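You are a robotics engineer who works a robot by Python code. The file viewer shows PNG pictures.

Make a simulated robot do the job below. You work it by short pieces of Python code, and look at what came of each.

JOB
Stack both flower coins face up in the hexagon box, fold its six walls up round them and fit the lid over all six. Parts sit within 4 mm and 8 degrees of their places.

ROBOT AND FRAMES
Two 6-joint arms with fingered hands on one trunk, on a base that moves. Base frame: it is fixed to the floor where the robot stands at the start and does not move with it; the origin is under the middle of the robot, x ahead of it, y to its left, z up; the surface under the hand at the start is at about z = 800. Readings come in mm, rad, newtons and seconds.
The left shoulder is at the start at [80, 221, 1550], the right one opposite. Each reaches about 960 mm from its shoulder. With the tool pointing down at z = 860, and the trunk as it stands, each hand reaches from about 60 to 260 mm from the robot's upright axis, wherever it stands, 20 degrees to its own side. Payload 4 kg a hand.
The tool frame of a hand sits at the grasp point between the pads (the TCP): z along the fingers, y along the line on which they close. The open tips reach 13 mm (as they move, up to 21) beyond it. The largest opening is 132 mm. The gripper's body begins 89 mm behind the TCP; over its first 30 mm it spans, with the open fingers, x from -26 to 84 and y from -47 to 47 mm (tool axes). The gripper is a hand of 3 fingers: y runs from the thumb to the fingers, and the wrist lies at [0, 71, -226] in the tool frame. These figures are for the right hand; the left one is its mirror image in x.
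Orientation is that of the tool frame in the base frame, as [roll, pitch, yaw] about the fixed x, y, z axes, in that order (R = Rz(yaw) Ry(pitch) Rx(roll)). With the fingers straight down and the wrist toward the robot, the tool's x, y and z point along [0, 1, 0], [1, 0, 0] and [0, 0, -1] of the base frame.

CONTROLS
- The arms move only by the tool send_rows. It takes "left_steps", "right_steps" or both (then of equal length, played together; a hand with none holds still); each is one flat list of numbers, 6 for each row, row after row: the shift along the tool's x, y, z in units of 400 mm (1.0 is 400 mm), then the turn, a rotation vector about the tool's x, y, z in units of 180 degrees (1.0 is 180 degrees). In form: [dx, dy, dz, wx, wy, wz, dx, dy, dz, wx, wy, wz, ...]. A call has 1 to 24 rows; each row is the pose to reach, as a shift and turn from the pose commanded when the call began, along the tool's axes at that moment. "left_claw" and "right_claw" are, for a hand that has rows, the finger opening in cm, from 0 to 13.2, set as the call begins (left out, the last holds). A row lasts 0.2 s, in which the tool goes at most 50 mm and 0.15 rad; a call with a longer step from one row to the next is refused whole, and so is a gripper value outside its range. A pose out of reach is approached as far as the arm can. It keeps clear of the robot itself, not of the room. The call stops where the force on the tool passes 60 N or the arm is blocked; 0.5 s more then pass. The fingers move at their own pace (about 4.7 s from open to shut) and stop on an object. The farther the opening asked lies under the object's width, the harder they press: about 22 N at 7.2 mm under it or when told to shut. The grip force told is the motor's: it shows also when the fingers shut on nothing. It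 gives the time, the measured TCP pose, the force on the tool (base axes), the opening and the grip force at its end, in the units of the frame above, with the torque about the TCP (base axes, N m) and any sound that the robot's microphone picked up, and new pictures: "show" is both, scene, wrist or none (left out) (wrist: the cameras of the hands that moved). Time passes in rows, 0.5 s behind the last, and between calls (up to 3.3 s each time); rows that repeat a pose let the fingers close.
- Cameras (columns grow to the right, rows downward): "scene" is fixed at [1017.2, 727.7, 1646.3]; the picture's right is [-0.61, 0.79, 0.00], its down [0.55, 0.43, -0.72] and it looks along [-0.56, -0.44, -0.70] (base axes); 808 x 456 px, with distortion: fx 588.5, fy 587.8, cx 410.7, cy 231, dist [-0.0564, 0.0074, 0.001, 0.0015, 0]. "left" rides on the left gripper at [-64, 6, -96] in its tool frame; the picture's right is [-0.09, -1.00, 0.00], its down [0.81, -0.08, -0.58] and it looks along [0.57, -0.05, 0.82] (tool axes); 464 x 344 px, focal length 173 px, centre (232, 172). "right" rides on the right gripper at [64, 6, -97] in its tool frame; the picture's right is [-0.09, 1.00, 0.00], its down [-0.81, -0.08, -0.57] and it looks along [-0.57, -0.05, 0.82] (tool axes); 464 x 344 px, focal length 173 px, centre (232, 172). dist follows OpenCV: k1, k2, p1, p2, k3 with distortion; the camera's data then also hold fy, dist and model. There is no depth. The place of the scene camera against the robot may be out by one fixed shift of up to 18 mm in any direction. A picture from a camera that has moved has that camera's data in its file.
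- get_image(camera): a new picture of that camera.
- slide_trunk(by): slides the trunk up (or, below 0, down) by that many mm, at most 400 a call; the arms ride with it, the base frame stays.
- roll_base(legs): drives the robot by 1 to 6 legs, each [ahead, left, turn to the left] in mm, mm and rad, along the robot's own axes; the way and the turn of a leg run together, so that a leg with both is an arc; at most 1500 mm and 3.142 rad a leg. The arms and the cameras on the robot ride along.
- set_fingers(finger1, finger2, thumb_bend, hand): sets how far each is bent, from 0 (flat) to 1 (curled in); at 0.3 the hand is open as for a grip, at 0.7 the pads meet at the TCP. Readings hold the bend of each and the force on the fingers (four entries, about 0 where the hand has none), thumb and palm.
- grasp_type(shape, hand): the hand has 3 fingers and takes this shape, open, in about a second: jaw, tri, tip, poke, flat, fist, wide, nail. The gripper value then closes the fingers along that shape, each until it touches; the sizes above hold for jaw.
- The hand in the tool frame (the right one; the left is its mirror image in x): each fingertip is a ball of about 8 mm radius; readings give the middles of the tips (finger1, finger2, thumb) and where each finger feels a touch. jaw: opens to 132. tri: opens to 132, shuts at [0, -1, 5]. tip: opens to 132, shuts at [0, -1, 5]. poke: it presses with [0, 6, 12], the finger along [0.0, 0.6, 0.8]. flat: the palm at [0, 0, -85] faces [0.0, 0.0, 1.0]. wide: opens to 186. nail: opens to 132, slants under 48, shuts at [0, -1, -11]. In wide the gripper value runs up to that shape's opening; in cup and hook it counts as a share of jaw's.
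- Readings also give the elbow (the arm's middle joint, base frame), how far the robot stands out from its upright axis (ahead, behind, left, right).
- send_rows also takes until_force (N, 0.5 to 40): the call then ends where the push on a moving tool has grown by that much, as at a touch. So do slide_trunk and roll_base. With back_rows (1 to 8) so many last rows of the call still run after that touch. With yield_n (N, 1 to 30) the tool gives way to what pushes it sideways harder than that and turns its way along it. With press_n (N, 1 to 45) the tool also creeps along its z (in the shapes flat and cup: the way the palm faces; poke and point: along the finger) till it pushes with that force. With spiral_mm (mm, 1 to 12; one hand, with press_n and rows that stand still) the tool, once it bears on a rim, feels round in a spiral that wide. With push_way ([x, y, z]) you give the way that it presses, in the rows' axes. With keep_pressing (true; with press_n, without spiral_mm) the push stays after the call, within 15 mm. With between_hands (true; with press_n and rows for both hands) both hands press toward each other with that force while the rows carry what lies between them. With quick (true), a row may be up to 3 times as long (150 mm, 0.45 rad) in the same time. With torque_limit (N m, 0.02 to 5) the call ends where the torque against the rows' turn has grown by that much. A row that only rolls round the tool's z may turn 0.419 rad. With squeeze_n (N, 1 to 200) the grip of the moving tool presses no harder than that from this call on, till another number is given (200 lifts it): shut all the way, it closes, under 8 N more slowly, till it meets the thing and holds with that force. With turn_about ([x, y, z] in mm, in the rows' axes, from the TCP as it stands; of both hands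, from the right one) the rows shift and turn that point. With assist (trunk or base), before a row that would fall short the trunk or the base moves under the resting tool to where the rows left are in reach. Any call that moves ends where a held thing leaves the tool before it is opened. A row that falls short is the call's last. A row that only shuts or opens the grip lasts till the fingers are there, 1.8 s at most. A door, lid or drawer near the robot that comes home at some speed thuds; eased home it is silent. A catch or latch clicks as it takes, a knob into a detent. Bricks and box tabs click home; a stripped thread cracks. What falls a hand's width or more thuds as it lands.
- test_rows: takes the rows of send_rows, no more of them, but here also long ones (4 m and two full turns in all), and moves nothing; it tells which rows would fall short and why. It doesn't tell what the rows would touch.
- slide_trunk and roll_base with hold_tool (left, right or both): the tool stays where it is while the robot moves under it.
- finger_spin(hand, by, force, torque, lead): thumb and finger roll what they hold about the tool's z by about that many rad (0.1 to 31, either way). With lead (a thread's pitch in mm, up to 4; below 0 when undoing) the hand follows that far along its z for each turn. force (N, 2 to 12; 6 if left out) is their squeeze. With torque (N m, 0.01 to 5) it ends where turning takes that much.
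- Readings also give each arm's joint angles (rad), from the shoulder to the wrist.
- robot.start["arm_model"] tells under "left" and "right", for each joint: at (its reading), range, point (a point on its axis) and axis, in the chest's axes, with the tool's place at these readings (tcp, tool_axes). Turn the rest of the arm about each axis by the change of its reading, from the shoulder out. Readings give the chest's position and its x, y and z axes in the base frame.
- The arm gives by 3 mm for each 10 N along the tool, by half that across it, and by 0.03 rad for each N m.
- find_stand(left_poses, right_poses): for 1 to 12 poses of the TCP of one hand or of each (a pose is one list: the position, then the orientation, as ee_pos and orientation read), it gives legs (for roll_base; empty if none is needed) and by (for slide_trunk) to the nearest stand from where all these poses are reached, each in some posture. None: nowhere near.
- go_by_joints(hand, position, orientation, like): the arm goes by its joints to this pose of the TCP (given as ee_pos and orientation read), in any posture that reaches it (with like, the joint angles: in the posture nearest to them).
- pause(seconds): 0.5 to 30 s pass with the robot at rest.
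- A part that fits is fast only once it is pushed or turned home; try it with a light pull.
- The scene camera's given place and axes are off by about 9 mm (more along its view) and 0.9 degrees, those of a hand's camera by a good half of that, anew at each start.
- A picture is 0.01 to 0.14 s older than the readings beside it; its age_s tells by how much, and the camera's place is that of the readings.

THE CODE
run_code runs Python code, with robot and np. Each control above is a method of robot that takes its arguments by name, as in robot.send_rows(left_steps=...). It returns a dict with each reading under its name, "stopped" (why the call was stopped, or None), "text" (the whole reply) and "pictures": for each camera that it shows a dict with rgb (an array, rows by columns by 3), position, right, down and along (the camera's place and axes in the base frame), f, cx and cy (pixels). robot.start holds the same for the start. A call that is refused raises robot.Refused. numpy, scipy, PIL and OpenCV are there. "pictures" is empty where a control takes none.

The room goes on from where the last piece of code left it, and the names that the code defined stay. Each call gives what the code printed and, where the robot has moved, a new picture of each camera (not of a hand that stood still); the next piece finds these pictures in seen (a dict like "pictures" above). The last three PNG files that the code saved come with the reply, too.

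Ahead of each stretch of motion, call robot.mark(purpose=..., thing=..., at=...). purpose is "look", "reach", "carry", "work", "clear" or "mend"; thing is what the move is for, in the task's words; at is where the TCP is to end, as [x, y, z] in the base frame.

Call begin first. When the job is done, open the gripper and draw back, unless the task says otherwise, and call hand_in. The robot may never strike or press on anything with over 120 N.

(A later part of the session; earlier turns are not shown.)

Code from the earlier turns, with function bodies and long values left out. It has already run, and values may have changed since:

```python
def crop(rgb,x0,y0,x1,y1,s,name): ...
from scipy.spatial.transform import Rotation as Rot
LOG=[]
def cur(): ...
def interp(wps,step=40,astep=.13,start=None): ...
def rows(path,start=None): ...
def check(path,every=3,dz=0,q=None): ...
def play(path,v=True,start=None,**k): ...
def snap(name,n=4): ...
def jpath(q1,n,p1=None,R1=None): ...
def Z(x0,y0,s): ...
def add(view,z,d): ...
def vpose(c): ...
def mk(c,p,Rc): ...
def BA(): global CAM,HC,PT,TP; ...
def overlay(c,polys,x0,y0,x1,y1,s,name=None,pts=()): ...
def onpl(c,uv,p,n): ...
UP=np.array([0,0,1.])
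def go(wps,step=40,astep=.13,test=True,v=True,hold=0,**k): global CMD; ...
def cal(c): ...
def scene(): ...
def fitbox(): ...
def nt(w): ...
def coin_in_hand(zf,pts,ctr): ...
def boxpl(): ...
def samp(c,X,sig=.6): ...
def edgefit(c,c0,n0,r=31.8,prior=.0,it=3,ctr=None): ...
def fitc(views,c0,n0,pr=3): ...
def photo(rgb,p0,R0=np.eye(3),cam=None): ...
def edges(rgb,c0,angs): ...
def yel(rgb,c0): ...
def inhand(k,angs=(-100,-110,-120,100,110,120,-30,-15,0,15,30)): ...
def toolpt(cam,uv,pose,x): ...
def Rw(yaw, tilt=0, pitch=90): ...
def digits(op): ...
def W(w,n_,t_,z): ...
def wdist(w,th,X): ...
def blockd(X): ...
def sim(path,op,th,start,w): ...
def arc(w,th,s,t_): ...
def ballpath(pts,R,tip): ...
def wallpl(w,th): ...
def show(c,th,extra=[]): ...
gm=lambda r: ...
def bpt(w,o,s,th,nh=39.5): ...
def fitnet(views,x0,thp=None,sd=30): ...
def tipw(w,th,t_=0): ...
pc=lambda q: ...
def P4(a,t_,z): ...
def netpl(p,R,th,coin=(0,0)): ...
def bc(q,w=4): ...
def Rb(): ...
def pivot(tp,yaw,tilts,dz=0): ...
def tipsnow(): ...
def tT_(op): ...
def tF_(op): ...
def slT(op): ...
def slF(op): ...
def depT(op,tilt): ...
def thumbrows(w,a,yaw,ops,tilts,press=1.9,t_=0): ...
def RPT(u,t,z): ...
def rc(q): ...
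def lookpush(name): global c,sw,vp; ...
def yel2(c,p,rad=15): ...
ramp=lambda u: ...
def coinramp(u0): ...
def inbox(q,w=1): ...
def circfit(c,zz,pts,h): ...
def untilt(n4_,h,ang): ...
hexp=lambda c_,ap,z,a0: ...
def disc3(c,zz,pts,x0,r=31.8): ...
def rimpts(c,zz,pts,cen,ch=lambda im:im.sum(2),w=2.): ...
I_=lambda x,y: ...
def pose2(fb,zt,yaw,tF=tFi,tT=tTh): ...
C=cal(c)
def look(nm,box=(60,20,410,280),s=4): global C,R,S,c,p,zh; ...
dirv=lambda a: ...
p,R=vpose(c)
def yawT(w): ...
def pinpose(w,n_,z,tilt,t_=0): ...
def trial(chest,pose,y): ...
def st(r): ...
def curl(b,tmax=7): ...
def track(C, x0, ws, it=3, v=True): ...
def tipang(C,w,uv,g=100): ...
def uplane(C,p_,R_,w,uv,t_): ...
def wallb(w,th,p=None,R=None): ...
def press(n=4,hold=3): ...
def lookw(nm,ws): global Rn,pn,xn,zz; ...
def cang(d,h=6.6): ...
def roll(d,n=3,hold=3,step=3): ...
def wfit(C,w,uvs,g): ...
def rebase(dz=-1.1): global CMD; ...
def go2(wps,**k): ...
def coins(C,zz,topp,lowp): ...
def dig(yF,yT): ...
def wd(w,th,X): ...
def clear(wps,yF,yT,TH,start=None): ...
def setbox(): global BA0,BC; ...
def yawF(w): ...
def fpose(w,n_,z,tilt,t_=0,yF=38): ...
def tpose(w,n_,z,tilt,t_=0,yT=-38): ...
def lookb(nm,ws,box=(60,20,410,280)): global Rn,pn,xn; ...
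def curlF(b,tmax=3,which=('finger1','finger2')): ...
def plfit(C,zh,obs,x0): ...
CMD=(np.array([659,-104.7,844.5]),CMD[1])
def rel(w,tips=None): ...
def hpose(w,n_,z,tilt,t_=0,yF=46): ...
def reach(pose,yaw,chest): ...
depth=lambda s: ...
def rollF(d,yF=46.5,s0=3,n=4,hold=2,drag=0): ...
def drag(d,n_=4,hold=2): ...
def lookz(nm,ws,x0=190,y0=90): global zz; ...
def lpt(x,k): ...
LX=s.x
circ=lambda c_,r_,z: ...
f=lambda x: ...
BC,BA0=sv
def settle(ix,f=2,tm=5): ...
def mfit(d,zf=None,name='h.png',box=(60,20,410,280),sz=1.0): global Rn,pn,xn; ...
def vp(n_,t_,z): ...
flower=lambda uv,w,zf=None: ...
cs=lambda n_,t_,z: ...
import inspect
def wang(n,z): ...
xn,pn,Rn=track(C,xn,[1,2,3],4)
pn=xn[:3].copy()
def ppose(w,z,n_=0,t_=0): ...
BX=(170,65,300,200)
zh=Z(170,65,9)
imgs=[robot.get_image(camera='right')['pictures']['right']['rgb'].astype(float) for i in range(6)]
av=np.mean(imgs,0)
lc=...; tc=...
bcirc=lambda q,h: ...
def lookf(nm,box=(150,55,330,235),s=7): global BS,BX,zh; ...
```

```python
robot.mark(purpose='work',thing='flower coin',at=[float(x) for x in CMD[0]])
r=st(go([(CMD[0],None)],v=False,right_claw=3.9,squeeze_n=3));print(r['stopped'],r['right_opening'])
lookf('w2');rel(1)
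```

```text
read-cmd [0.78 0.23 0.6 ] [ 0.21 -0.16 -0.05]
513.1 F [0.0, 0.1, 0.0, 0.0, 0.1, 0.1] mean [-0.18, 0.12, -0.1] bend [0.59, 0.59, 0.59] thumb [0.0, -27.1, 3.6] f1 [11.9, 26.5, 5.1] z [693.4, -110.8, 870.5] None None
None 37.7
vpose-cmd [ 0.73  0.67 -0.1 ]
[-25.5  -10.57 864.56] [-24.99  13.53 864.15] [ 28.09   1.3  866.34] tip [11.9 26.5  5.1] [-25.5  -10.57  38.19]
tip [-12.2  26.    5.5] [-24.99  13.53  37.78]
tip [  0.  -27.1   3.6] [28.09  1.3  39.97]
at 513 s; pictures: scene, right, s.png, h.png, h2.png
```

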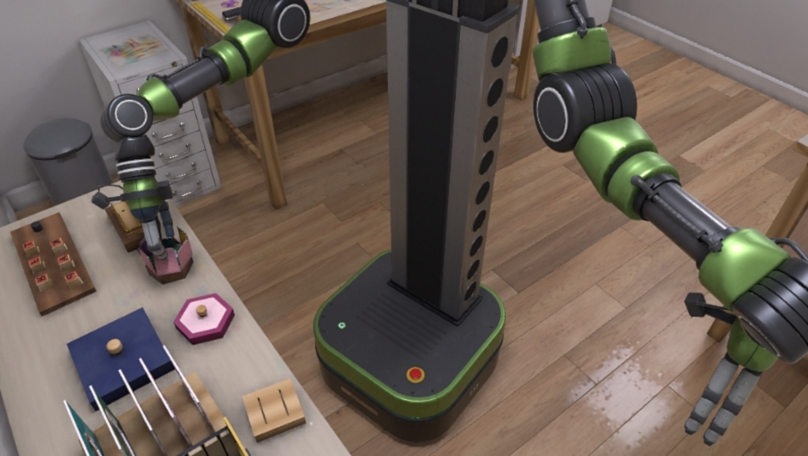

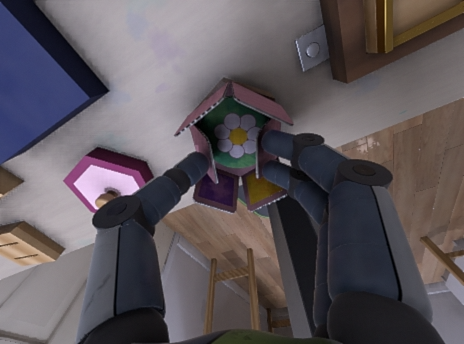

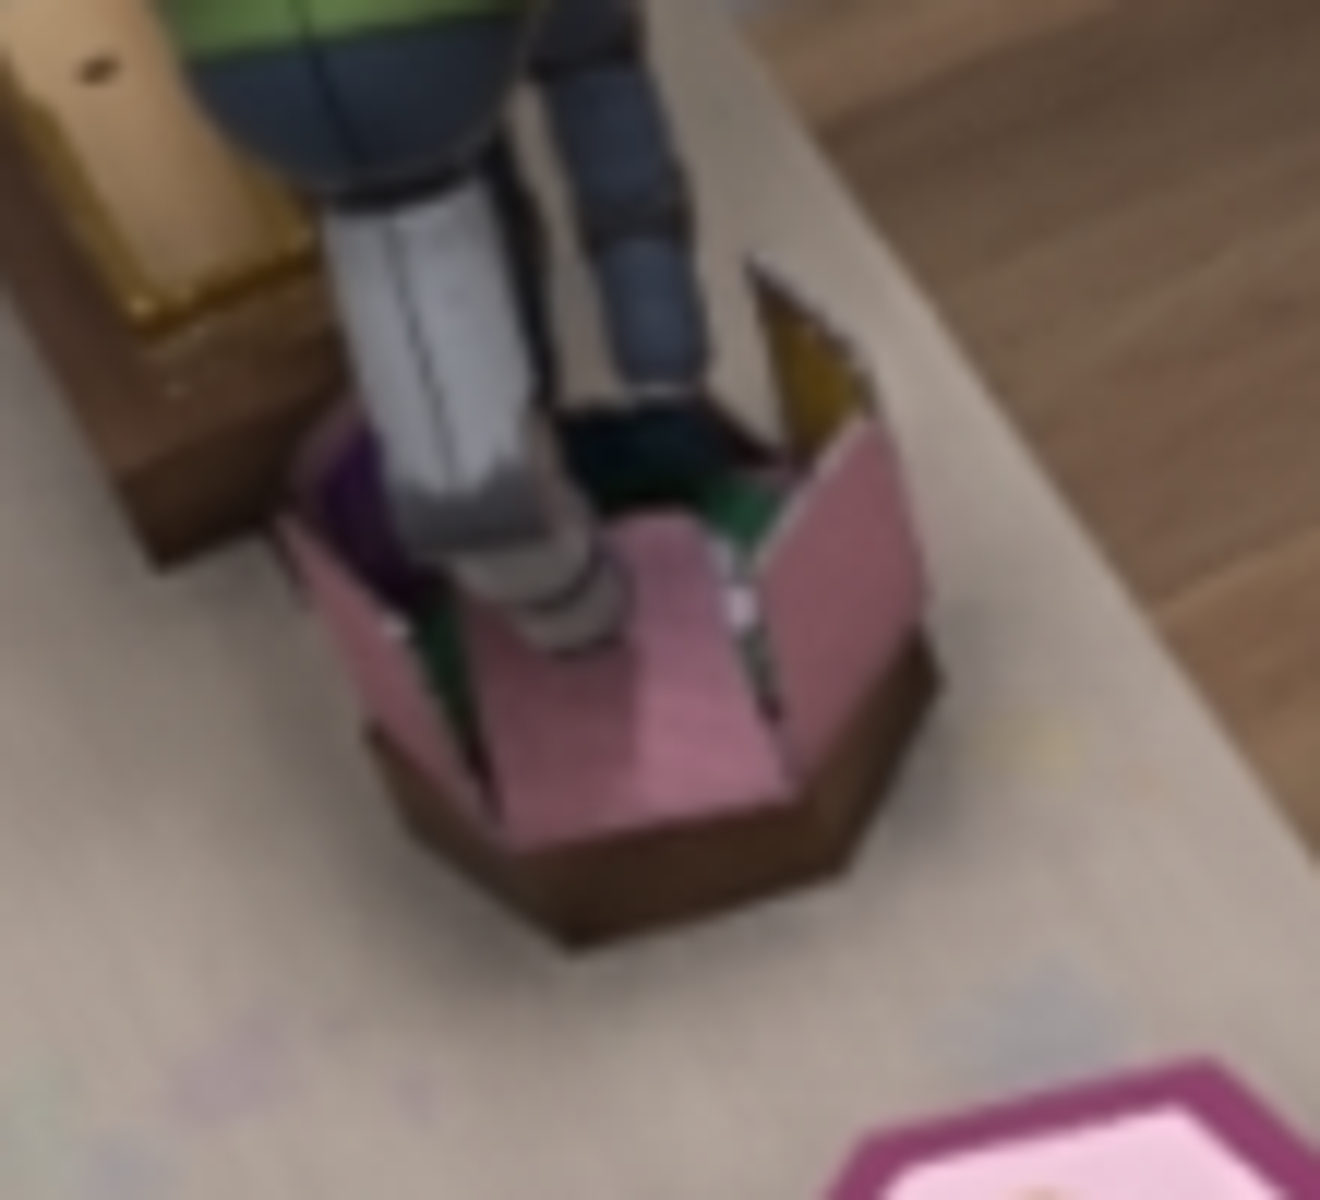

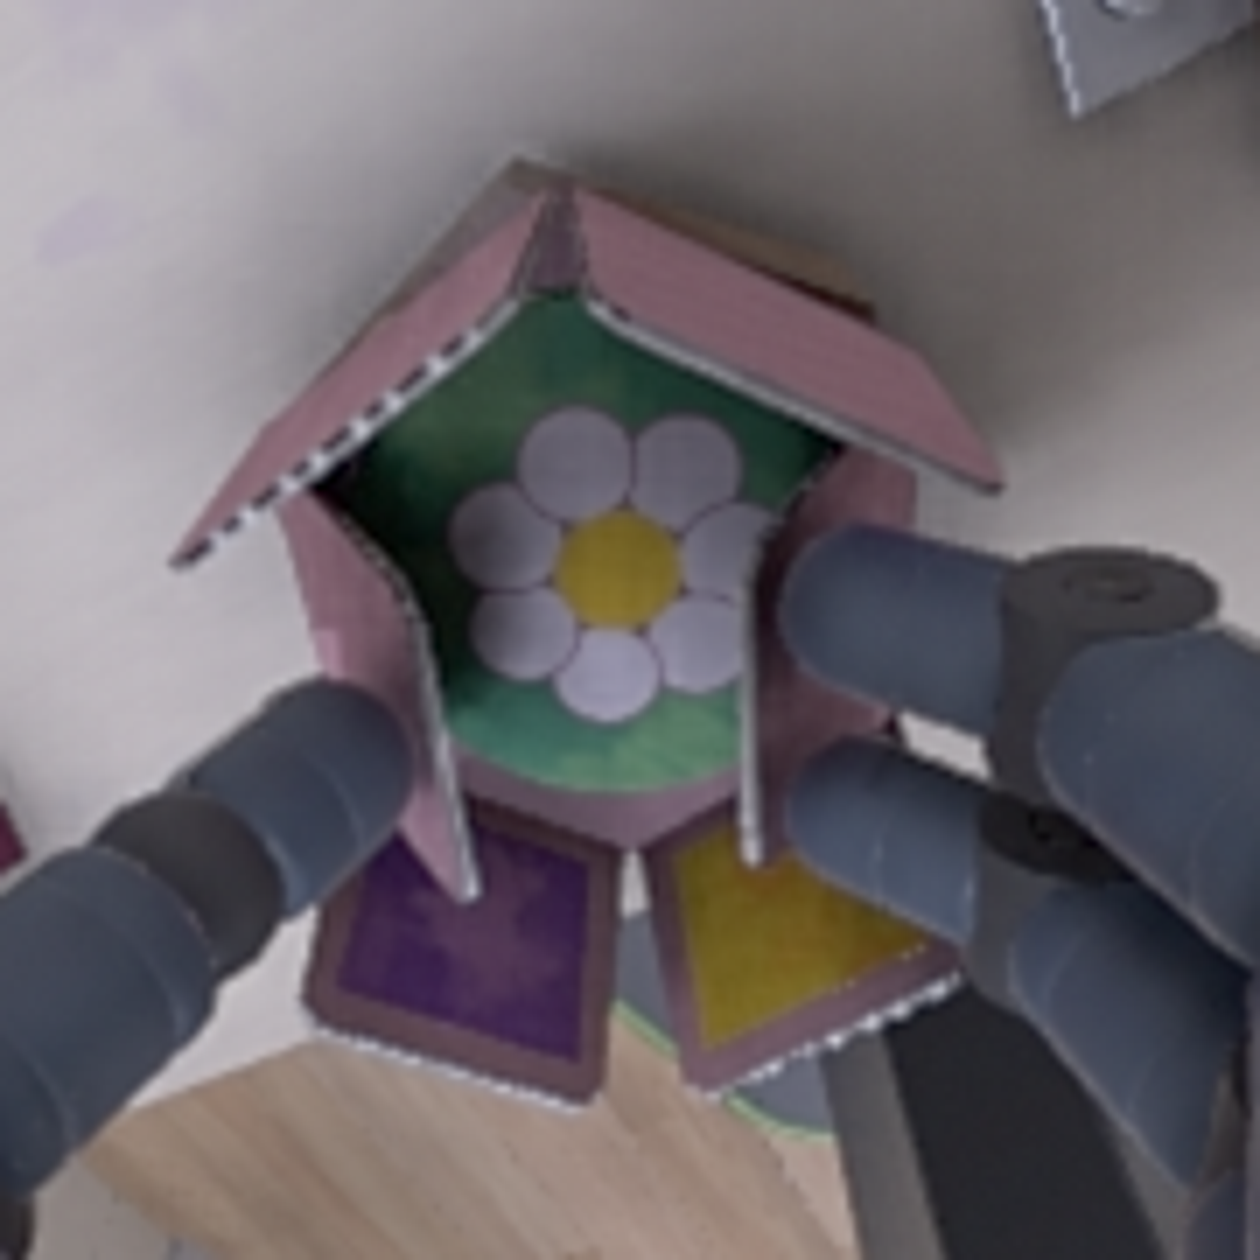

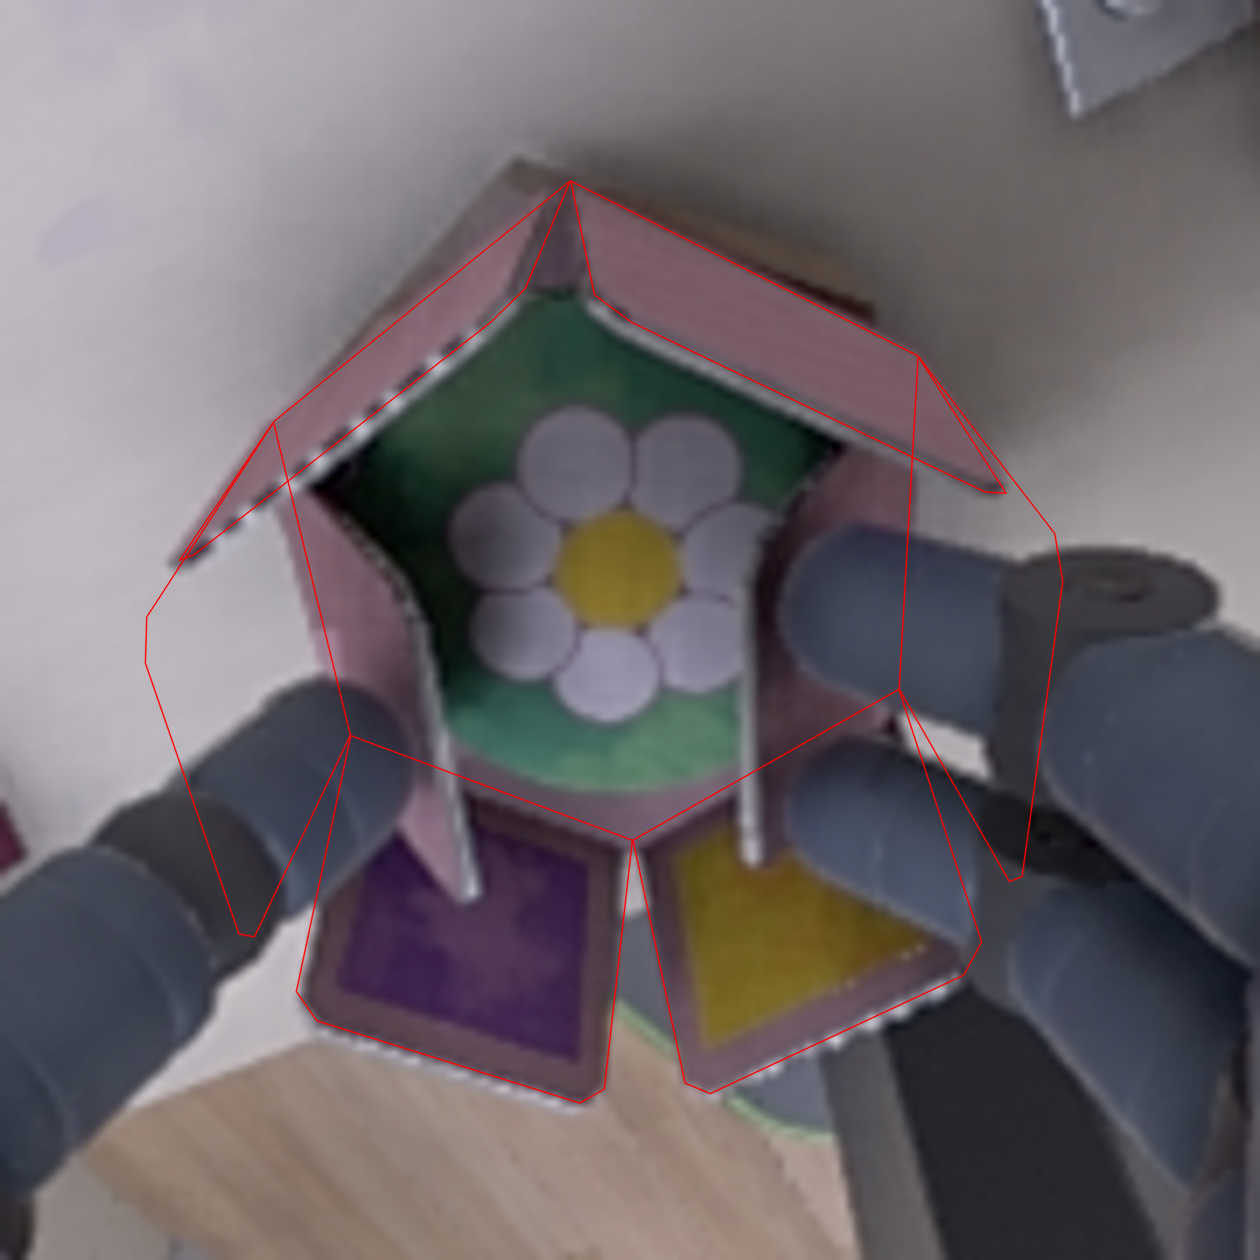

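```python
print(flower((619,570),1))
r=st(go([(CMD[0],None)],v=False,right_claw=3.2));print(r['stopped'],r['right_opening'])
robot.mark(purpose='clear',thing='flower coin',at=[float(x) for x in CMD[0]])
r=st(go([(CMD[0],None)],v=False,right_claw=9.6));print(r['stopped'],r['right_opening'])
lookf('w3');rel(1)
```

```text
[-1.67 -2.01  6.3 ]
  read-cmd [0.78 0.23 0.6 ] [ 0.21 -0.16 -0.05]
514.7 F [0.0, 0.2, 0.1, 0.0, 0.2, 0.0] mean [-0.08, 0.12, 0.2] bend [0.62, 0.61, 0.61] thumb [-0.4, -23.7, 3.9] f1 [12.1, 21.9, 5.4] z [693.4, -110.8, 870.5] None None
None 29.4
  read-cmd [0.78 0.23 0.5 ] [ 0.21 -0.16 -0.05]
515.8 F [0.0, 0.1, 0.0, 0.1, 0.0, 0.0] mean [0.21, 0.16, -0.02] bend [0.41, 0.41, 0.41] thumb [-0.7, -57.3, 3.9] f1 [12.1, 56.3, 4.9] z [693.4, -110.8, 870.4] None None
None 94.7
vpose-cmd [ 0.73  0.67 -0.15]
[-55.31 -10.75 864.55] [-54.49  13.65 864.34] [ 58.3    1.97 866.16] tip [12.1 56.3  4.9] [-55.31 -10.75  38.18]
tip [-12.3  55.5   5.1] [-54.49  13.65  37.97]
tip [ -0.7 -57.3   3.9] [58.3   1.97 39.79]
at 516 s; pictures: scene, right, s.png, h.png, h2.png
```

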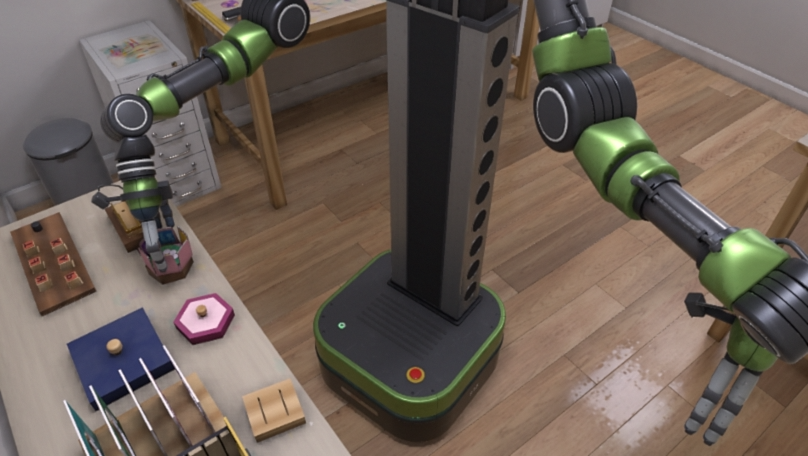

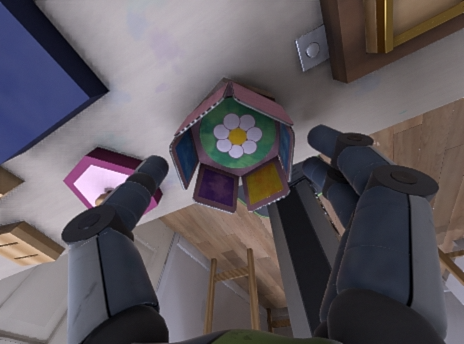

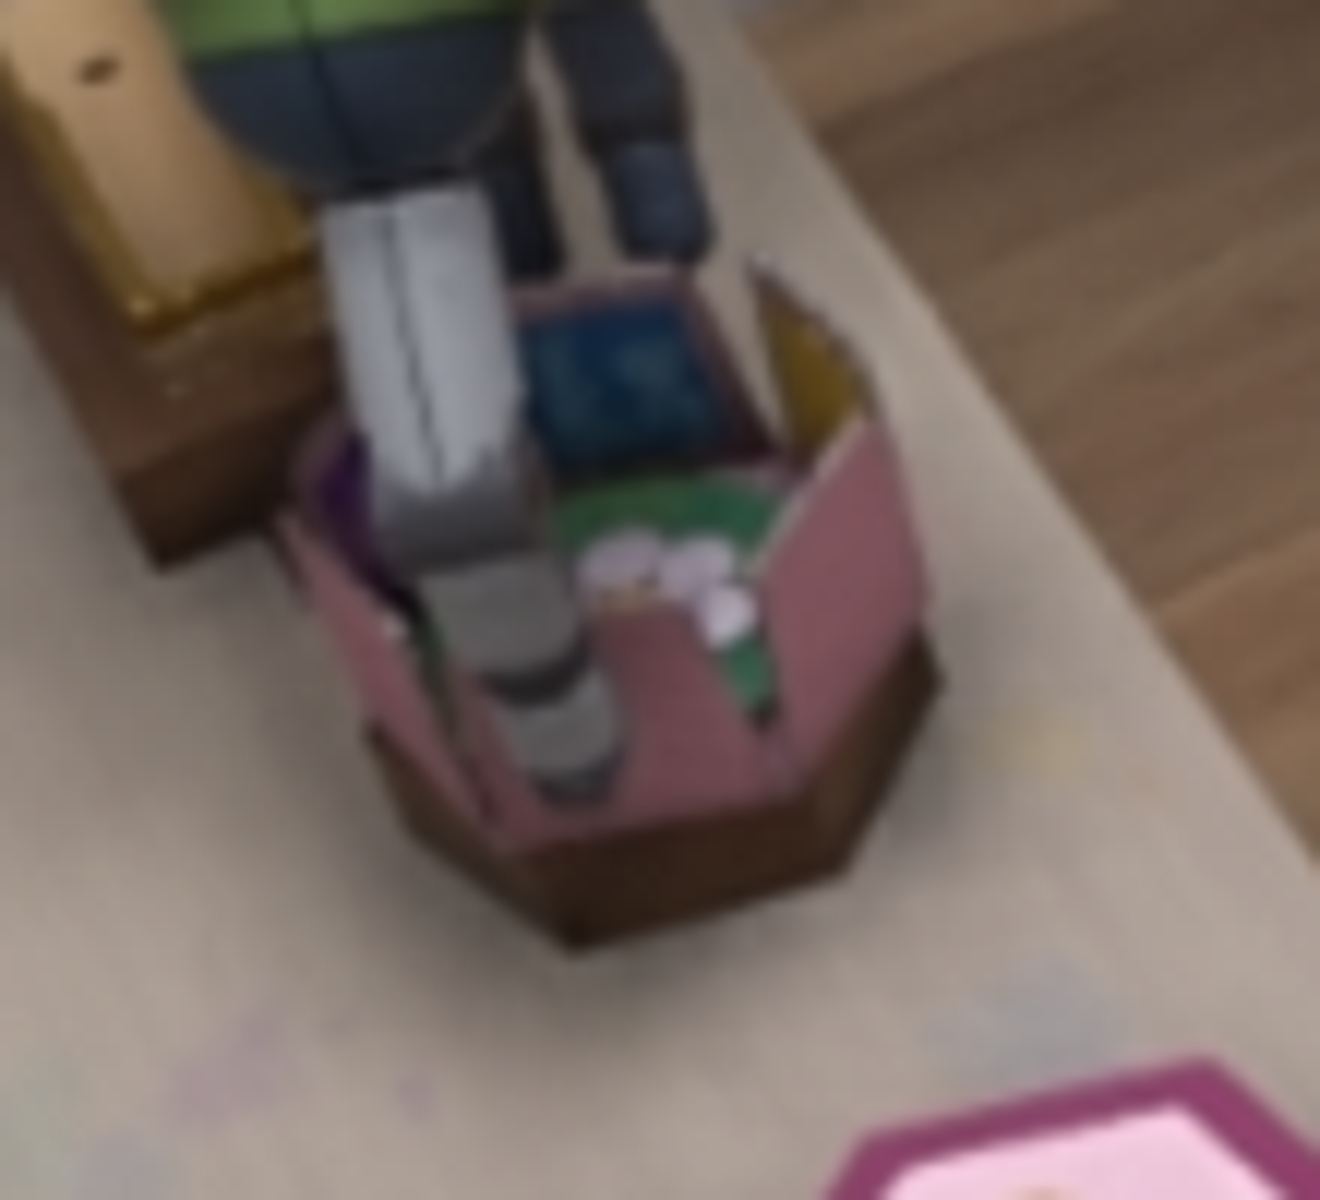

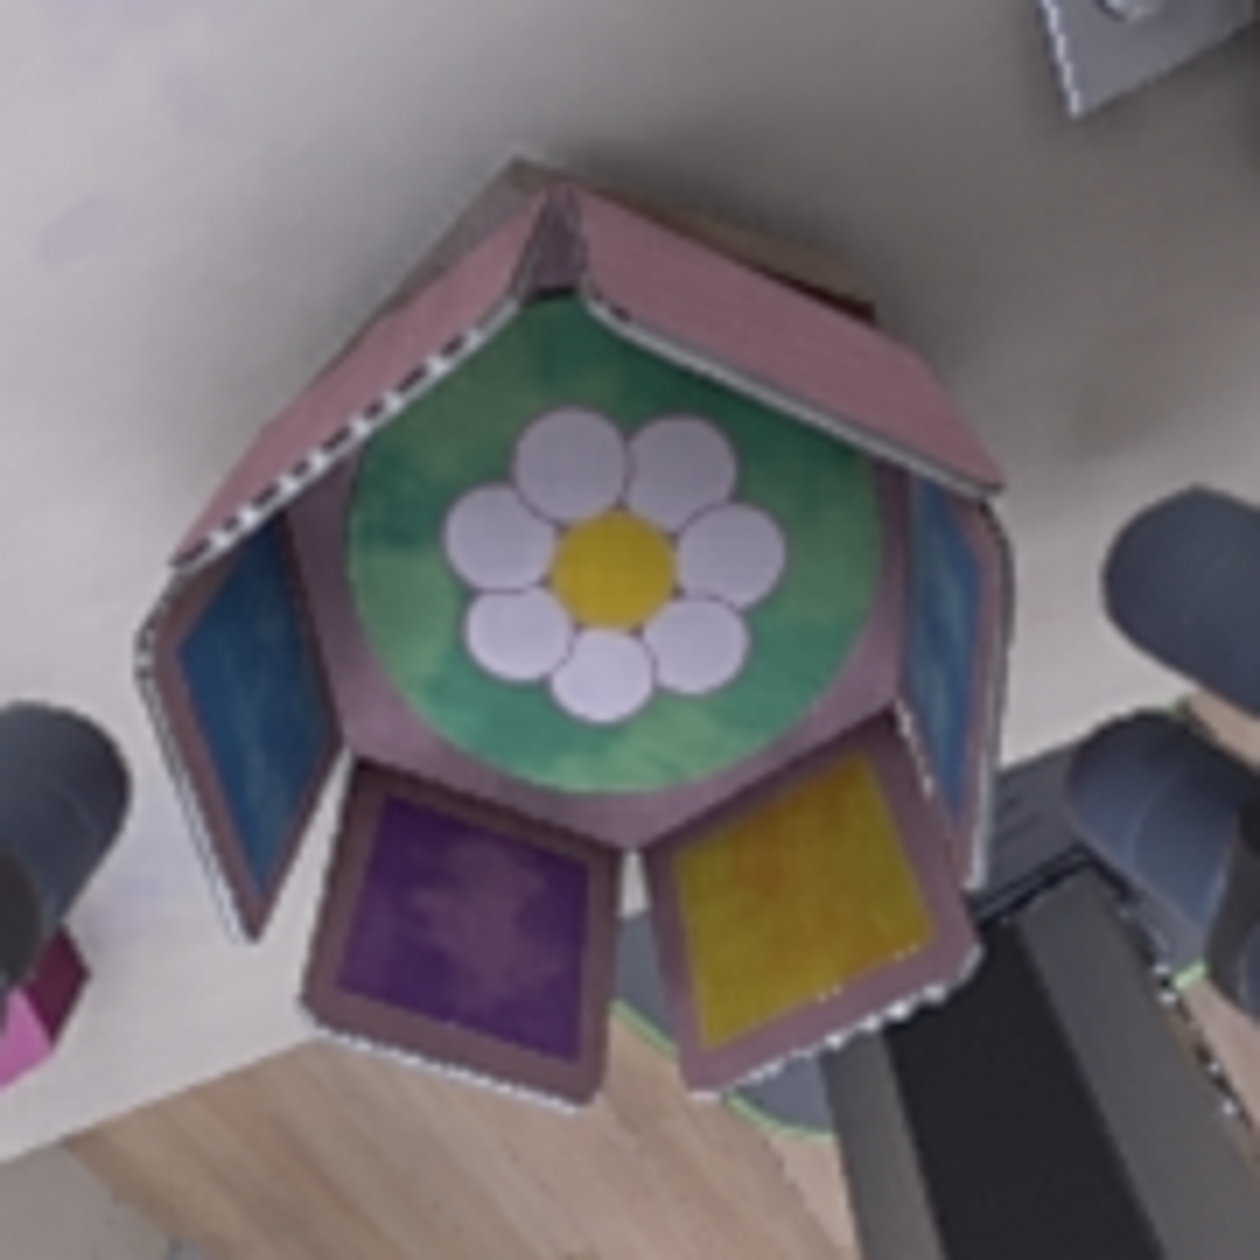

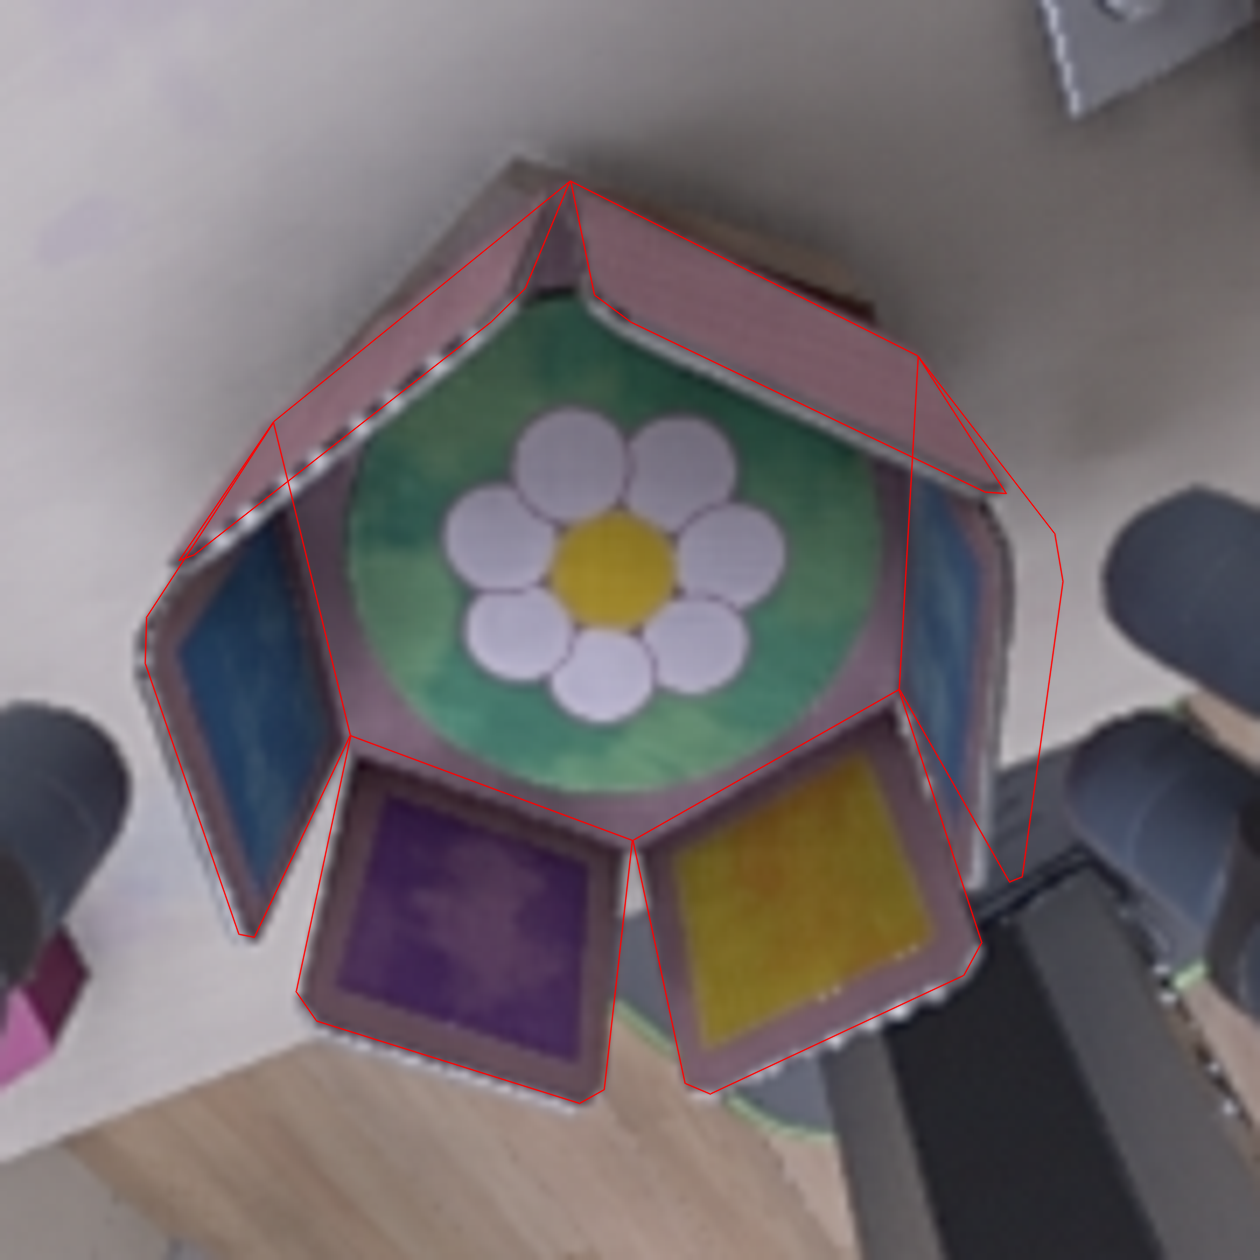

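```python
mfit({(1,0):(345,750),(2,0):(632,851),(3,0):(899,704),(0,5):(561,184),(5,5):(917,352),(1,1):(252,941),(1,3):(143,675),(1,4):(143,632),(2,4):(302,1000),(2,3):(322,1026),(2,2):(578,1108),(2,1):(601,1094),(3,4):(688,1088),(3,3):(712,1097),(3,2):(963,980),(3,1):(979,946),(4,4):(966,888),(4,2):(1008,575),(4,1):(1003,532),(5,4):(1000,487),(5,3):(980,490),(5,2):(622,323),(5,1):(589,300),(0,4):(518,298),(0,1):(171,566)},name='h2.png',sz=.5)
print(flower((614,571),1));print(circfit(C,zh,[(355,545),(366,620),(400,695),(470,760),(550,788),(610,792),(700,777),(780,735),(850,645),(880,550),(560,302)],6.3))
TH=list(xn[6:12]);setbox()
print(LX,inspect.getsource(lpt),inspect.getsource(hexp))
print(set(L.get('right_shape') for L in LOG))
for L in LOG:
    if L.get('right_shape') not in ('jaw',None): print(L['time'],L['right_shape'],L['right_opening'],L['right_fingertips'])
overlay(C,[[lpt(LX,k) for k in range(6)]],50,120,180,240,9,'h.png')
```

```text
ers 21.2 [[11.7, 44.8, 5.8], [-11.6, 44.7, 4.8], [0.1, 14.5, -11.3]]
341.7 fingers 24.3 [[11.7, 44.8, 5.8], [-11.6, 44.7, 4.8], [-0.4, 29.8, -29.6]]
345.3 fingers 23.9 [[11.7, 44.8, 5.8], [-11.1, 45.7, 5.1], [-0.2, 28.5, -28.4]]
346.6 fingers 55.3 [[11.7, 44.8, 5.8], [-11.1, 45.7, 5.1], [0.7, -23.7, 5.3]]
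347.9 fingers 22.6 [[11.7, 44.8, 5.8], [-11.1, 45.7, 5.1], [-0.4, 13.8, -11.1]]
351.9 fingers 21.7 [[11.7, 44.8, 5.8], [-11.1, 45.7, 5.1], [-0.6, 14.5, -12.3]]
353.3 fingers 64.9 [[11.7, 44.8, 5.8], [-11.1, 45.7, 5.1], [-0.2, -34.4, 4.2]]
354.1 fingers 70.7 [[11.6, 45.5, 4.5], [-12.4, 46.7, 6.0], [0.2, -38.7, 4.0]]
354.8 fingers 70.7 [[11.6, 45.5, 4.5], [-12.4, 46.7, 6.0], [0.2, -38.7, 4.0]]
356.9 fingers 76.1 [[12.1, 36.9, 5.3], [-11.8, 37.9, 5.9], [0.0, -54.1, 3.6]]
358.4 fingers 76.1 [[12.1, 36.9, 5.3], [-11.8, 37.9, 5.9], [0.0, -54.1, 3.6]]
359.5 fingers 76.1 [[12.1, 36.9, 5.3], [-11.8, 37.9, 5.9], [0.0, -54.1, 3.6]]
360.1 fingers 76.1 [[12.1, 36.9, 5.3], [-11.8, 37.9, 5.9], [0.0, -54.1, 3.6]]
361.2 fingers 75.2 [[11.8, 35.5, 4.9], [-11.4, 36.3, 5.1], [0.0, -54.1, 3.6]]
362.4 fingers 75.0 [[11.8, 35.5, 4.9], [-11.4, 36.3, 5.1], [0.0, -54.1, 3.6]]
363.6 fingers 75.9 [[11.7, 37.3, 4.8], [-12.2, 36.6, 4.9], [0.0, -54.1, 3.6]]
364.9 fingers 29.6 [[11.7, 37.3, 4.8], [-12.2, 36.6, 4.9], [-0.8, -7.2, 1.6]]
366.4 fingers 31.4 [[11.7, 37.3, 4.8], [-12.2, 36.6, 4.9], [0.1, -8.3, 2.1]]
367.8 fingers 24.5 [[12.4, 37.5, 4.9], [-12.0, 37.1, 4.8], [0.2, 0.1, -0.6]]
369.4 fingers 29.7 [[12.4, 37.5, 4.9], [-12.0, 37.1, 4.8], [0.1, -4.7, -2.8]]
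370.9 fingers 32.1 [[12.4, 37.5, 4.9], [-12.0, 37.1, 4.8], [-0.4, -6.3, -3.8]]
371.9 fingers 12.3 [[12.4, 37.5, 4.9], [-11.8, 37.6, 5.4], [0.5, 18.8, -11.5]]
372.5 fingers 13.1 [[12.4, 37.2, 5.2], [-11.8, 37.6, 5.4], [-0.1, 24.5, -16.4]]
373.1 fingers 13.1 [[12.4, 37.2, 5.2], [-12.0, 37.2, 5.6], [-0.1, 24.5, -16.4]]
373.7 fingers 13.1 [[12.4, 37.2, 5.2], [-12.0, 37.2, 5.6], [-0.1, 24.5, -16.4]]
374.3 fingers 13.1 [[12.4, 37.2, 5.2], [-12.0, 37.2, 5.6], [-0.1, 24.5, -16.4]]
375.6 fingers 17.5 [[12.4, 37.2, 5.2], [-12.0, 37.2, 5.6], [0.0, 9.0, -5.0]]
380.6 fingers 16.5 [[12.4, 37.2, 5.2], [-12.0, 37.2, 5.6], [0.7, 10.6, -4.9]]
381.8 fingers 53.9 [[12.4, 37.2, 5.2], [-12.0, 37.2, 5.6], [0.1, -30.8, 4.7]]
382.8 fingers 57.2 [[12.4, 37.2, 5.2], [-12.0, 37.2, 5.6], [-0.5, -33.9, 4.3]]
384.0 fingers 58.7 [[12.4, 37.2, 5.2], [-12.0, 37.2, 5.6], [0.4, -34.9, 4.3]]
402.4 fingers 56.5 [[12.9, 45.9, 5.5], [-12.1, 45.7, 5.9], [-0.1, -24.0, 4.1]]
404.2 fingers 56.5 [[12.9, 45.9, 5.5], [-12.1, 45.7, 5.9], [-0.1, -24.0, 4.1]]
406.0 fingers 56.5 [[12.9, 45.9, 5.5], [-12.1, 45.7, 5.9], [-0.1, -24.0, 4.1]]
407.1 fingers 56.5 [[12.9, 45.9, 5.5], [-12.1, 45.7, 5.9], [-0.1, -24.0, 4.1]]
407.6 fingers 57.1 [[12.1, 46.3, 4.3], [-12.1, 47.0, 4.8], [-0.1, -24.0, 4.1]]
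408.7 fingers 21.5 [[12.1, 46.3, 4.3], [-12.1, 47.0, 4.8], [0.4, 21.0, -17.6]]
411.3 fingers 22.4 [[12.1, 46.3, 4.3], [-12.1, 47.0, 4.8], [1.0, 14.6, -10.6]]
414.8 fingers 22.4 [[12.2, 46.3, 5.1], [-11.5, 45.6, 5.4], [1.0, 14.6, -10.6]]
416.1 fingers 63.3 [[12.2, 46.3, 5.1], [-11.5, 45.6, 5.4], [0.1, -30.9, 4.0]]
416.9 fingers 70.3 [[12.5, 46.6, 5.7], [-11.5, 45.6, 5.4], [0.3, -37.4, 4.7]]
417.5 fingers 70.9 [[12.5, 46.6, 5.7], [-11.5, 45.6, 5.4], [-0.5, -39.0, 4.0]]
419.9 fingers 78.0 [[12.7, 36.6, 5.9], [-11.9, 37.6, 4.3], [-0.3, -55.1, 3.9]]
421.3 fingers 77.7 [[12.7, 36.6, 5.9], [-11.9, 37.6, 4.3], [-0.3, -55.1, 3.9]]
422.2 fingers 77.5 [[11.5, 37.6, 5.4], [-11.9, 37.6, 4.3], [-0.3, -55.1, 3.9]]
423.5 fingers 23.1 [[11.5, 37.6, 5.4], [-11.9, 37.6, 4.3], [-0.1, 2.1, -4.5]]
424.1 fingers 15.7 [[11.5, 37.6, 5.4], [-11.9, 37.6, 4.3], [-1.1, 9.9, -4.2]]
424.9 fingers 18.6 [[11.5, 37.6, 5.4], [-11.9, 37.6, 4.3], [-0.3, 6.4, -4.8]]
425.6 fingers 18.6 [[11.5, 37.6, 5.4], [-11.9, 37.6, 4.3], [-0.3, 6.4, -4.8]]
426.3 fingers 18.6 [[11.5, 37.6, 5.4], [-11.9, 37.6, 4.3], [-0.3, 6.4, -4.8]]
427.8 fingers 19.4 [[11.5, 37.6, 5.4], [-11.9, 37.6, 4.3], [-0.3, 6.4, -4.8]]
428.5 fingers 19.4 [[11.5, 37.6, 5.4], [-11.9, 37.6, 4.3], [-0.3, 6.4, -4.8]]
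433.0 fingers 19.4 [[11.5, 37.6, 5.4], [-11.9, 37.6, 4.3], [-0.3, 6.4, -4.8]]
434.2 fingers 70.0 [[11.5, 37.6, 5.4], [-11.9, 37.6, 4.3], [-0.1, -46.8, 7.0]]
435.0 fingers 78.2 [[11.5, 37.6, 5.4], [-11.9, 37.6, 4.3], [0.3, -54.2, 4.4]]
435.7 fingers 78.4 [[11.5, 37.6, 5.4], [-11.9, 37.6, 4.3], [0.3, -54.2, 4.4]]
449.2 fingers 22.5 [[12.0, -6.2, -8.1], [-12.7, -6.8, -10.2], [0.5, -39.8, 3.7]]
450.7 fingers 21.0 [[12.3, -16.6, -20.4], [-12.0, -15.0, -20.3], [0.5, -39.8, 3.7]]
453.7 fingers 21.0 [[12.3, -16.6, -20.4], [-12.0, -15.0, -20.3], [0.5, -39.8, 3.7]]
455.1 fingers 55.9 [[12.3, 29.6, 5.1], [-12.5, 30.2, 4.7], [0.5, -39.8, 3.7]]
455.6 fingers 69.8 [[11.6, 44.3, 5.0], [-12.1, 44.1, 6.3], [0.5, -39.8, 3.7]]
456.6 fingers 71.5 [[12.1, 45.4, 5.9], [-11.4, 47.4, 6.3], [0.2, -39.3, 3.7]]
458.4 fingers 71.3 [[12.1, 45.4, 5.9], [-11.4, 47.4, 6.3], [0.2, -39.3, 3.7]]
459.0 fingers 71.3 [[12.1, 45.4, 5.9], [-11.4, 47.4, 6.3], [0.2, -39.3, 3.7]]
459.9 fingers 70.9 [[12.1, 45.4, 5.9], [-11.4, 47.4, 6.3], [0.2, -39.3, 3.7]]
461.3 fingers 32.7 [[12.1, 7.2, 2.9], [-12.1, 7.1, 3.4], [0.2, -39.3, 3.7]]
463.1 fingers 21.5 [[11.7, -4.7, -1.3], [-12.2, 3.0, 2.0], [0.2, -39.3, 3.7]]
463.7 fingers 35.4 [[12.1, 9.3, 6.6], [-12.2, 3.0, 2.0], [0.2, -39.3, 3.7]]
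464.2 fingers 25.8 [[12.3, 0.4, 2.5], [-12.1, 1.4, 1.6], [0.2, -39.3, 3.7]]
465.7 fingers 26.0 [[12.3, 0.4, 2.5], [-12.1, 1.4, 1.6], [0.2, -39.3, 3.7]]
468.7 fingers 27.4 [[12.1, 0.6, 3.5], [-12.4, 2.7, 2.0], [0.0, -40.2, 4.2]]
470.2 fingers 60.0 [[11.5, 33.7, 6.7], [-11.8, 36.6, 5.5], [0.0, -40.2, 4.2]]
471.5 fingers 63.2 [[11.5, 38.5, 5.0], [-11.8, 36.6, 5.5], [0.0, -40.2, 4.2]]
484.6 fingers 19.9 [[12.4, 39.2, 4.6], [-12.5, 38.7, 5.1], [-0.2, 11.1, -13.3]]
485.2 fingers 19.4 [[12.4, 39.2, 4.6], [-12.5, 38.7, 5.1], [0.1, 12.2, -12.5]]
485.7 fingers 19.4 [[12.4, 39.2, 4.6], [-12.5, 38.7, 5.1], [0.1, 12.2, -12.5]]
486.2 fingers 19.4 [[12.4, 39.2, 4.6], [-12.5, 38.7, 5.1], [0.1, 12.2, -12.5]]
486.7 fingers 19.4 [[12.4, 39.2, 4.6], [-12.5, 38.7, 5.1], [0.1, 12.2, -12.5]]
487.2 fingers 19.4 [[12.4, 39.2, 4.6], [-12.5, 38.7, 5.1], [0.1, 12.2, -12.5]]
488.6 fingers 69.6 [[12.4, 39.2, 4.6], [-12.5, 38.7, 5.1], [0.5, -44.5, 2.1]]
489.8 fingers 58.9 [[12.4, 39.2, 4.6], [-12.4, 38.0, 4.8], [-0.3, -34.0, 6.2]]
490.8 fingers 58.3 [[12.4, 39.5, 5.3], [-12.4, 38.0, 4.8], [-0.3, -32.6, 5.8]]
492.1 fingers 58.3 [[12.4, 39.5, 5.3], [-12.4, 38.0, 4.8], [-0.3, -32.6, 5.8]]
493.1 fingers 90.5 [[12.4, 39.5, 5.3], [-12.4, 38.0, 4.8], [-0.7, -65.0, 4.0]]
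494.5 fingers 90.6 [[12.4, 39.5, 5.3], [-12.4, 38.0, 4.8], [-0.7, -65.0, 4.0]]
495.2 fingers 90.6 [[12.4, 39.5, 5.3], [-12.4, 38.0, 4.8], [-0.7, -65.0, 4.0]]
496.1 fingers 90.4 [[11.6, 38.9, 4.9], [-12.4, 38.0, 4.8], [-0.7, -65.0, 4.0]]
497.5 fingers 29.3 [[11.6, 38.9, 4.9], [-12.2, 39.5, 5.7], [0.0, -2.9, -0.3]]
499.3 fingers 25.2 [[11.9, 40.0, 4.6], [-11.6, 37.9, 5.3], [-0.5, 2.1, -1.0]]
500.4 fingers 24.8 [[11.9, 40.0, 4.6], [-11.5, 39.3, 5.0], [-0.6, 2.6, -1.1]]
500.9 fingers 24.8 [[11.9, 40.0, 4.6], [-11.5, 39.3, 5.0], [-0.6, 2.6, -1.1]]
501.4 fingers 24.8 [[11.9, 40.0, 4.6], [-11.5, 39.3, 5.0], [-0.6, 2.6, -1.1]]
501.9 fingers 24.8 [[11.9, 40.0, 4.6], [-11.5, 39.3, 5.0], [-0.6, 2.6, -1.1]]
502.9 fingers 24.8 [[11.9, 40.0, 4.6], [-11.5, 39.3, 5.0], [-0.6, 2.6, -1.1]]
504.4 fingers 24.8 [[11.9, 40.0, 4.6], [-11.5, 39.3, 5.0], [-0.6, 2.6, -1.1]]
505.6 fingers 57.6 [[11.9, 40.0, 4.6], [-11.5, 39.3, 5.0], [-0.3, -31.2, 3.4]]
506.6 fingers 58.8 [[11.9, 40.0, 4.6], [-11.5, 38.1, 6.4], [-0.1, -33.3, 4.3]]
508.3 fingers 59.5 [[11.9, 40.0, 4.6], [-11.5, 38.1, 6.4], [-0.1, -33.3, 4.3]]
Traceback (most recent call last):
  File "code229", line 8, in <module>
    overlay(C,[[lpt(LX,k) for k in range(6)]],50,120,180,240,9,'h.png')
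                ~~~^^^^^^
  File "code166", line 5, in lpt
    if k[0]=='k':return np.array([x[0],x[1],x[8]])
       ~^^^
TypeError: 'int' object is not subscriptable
at 516 s; pictures: h2.png
```

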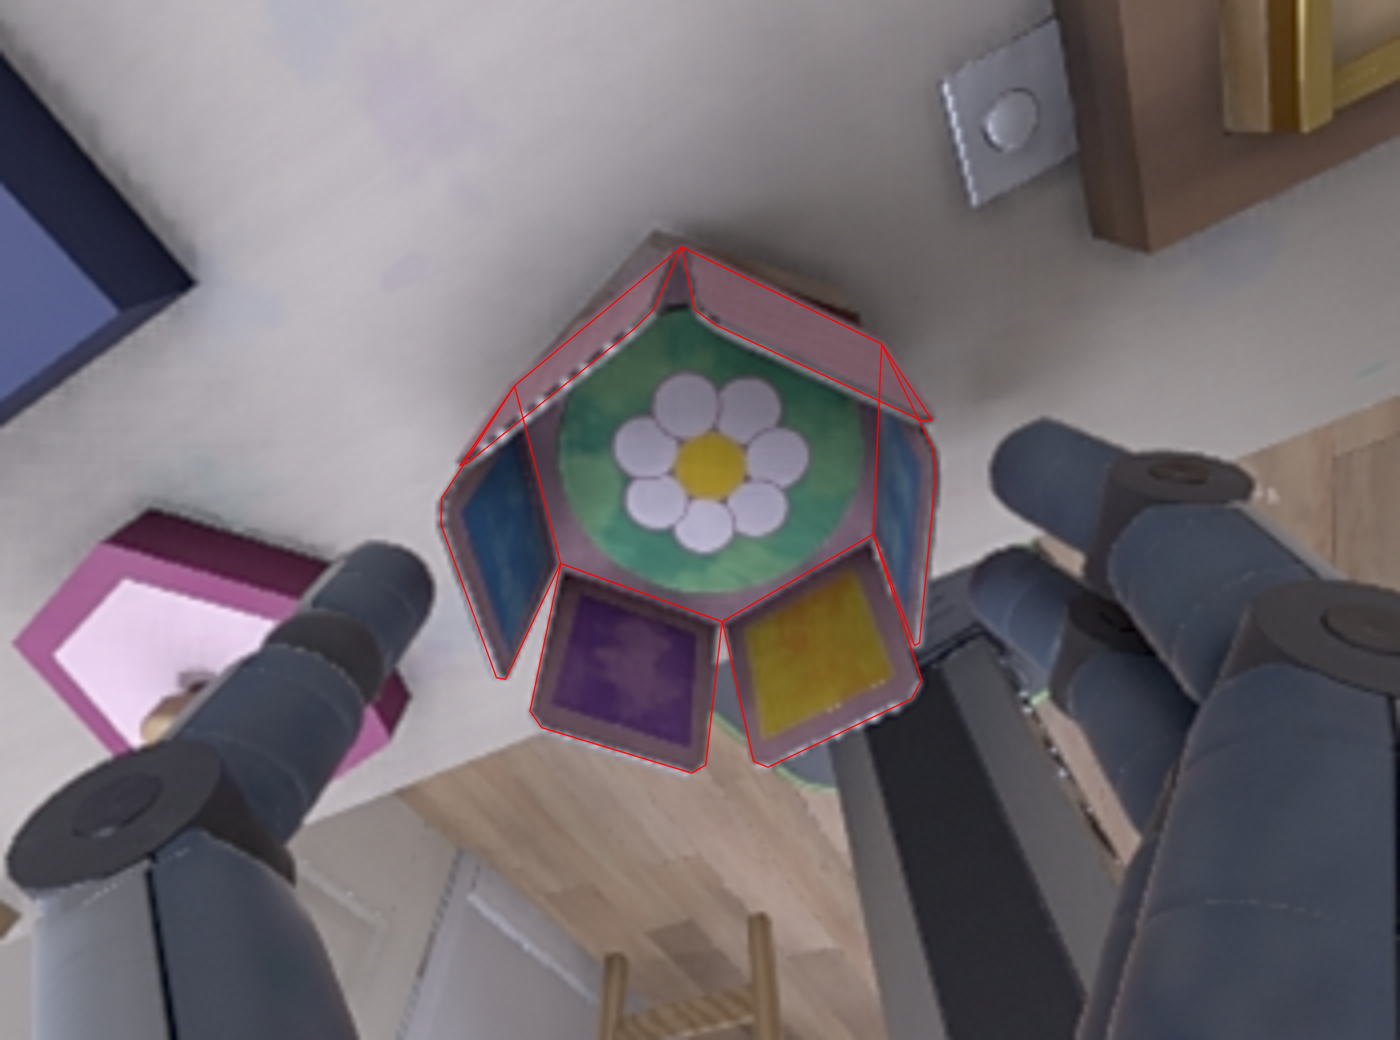

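```python
print(xn,BA0,flower((614,571),1));print(circfit(C,zh,[(355,545),(366,620),(400,695),(470,760),(550,788),(610,792),(700,777),(780,735),(850,645),(880,550),(560,302)],6.3))
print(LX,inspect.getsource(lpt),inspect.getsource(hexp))
print(set(L.get('right_shape') for L in LOG))
for sh in ('tip','tri','nail'):
    for L in [L for L in LOG if L.get('right_shape')==sh][:6]: print(L['time'],L['right_shape'],L['right_opening'],L['right_fingertips'])
print([(L['time'],L['right_opening'],L['right_fingertips']) for L in LOG if L.get('right_shape')=='jaw' and L['right_opening']<15][:4])
```

```text
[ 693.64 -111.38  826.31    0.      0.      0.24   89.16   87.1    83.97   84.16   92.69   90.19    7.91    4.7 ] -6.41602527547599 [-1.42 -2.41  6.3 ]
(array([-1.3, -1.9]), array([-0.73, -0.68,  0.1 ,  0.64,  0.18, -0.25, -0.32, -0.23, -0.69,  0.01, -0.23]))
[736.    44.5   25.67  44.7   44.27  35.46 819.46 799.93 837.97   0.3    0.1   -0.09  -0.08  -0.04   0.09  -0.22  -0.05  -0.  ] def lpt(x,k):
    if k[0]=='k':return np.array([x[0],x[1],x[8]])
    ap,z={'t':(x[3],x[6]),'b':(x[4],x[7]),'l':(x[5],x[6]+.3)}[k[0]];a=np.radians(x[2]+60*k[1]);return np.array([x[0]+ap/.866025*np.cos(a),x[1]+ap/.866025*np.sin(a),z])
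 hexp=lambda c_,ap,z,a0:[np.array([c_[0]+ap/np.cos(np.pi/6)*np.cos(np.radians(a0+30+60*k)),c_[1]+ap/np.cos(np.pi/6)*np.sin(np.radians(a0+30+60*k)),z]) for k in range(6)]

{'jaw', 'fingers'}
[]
at 516 s; pictures: none, as the robot has not moved
```

```python
CB=dict(C);XB=xn.copy();PB=(p.copy(),R.copy(),cur())
yB=yawT(1);yL=yB+(LX[2]-(BA0+30));print(yB,yL)
RL=Rw(yL,0);gp=np.array([LX[0],LX[1],836.8])-RL@[0,2.6,0]
path=[(CMD[0]+UP*34,CMD[1],17),(CMD[0]+UP*36+(gp-CMD[0])*[.72,.72,0],RL,30),(gp+UP*38,RL,20)]
clear(path,56,-57,TH)
robot.mark(purpose='reach',thing='lid',at=[float(x) for x in gp])
r=st(go(path,v=False));print(r['stopped'])
lookf('x0');overlay(C,[[lpt(LX,(a,k)) for k in range(6)] for a in 'tbl']+[circ(LX,8.5,836)],*BX,BS,'h2.png')
```

```text
-126.41602527547599 -124.33089160490917
0 walls [23.7  8.  24.4 14.8 11.9 16.7] block 48 table 58.2 coin 99
1 walls [36.6 19.  17.9 17.9 16.8 24.4] block 69 table 90.2 coin 58.8
2 walls [55.9 24.6 25.1 60.2 87.1 87.1] block 99 table 61.1 coin 99
  read-cmd [-0.67  0.26 -1.  ] [-0.34  0.17 -0.1 ]
518.1 F [0.1, 0.0, 0.1, 0.1, 0.0, 0.0] mean None bend [0.41, 0.41, 0.41] thumb [-0.7, -57.3, 3.9] f1 [12.1, 56.3, 4.9] z [736.8, 46.9, 873.8] None None
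None
vpose-cmd [-0.22  0.52 -1.41]
[ 97.59  45.   868.82] [ 97.56  69.41 868.58] [210.69  61.66 869.18]
at 518 s; pictures: scene, right, s.png, h.png, h2.png
```

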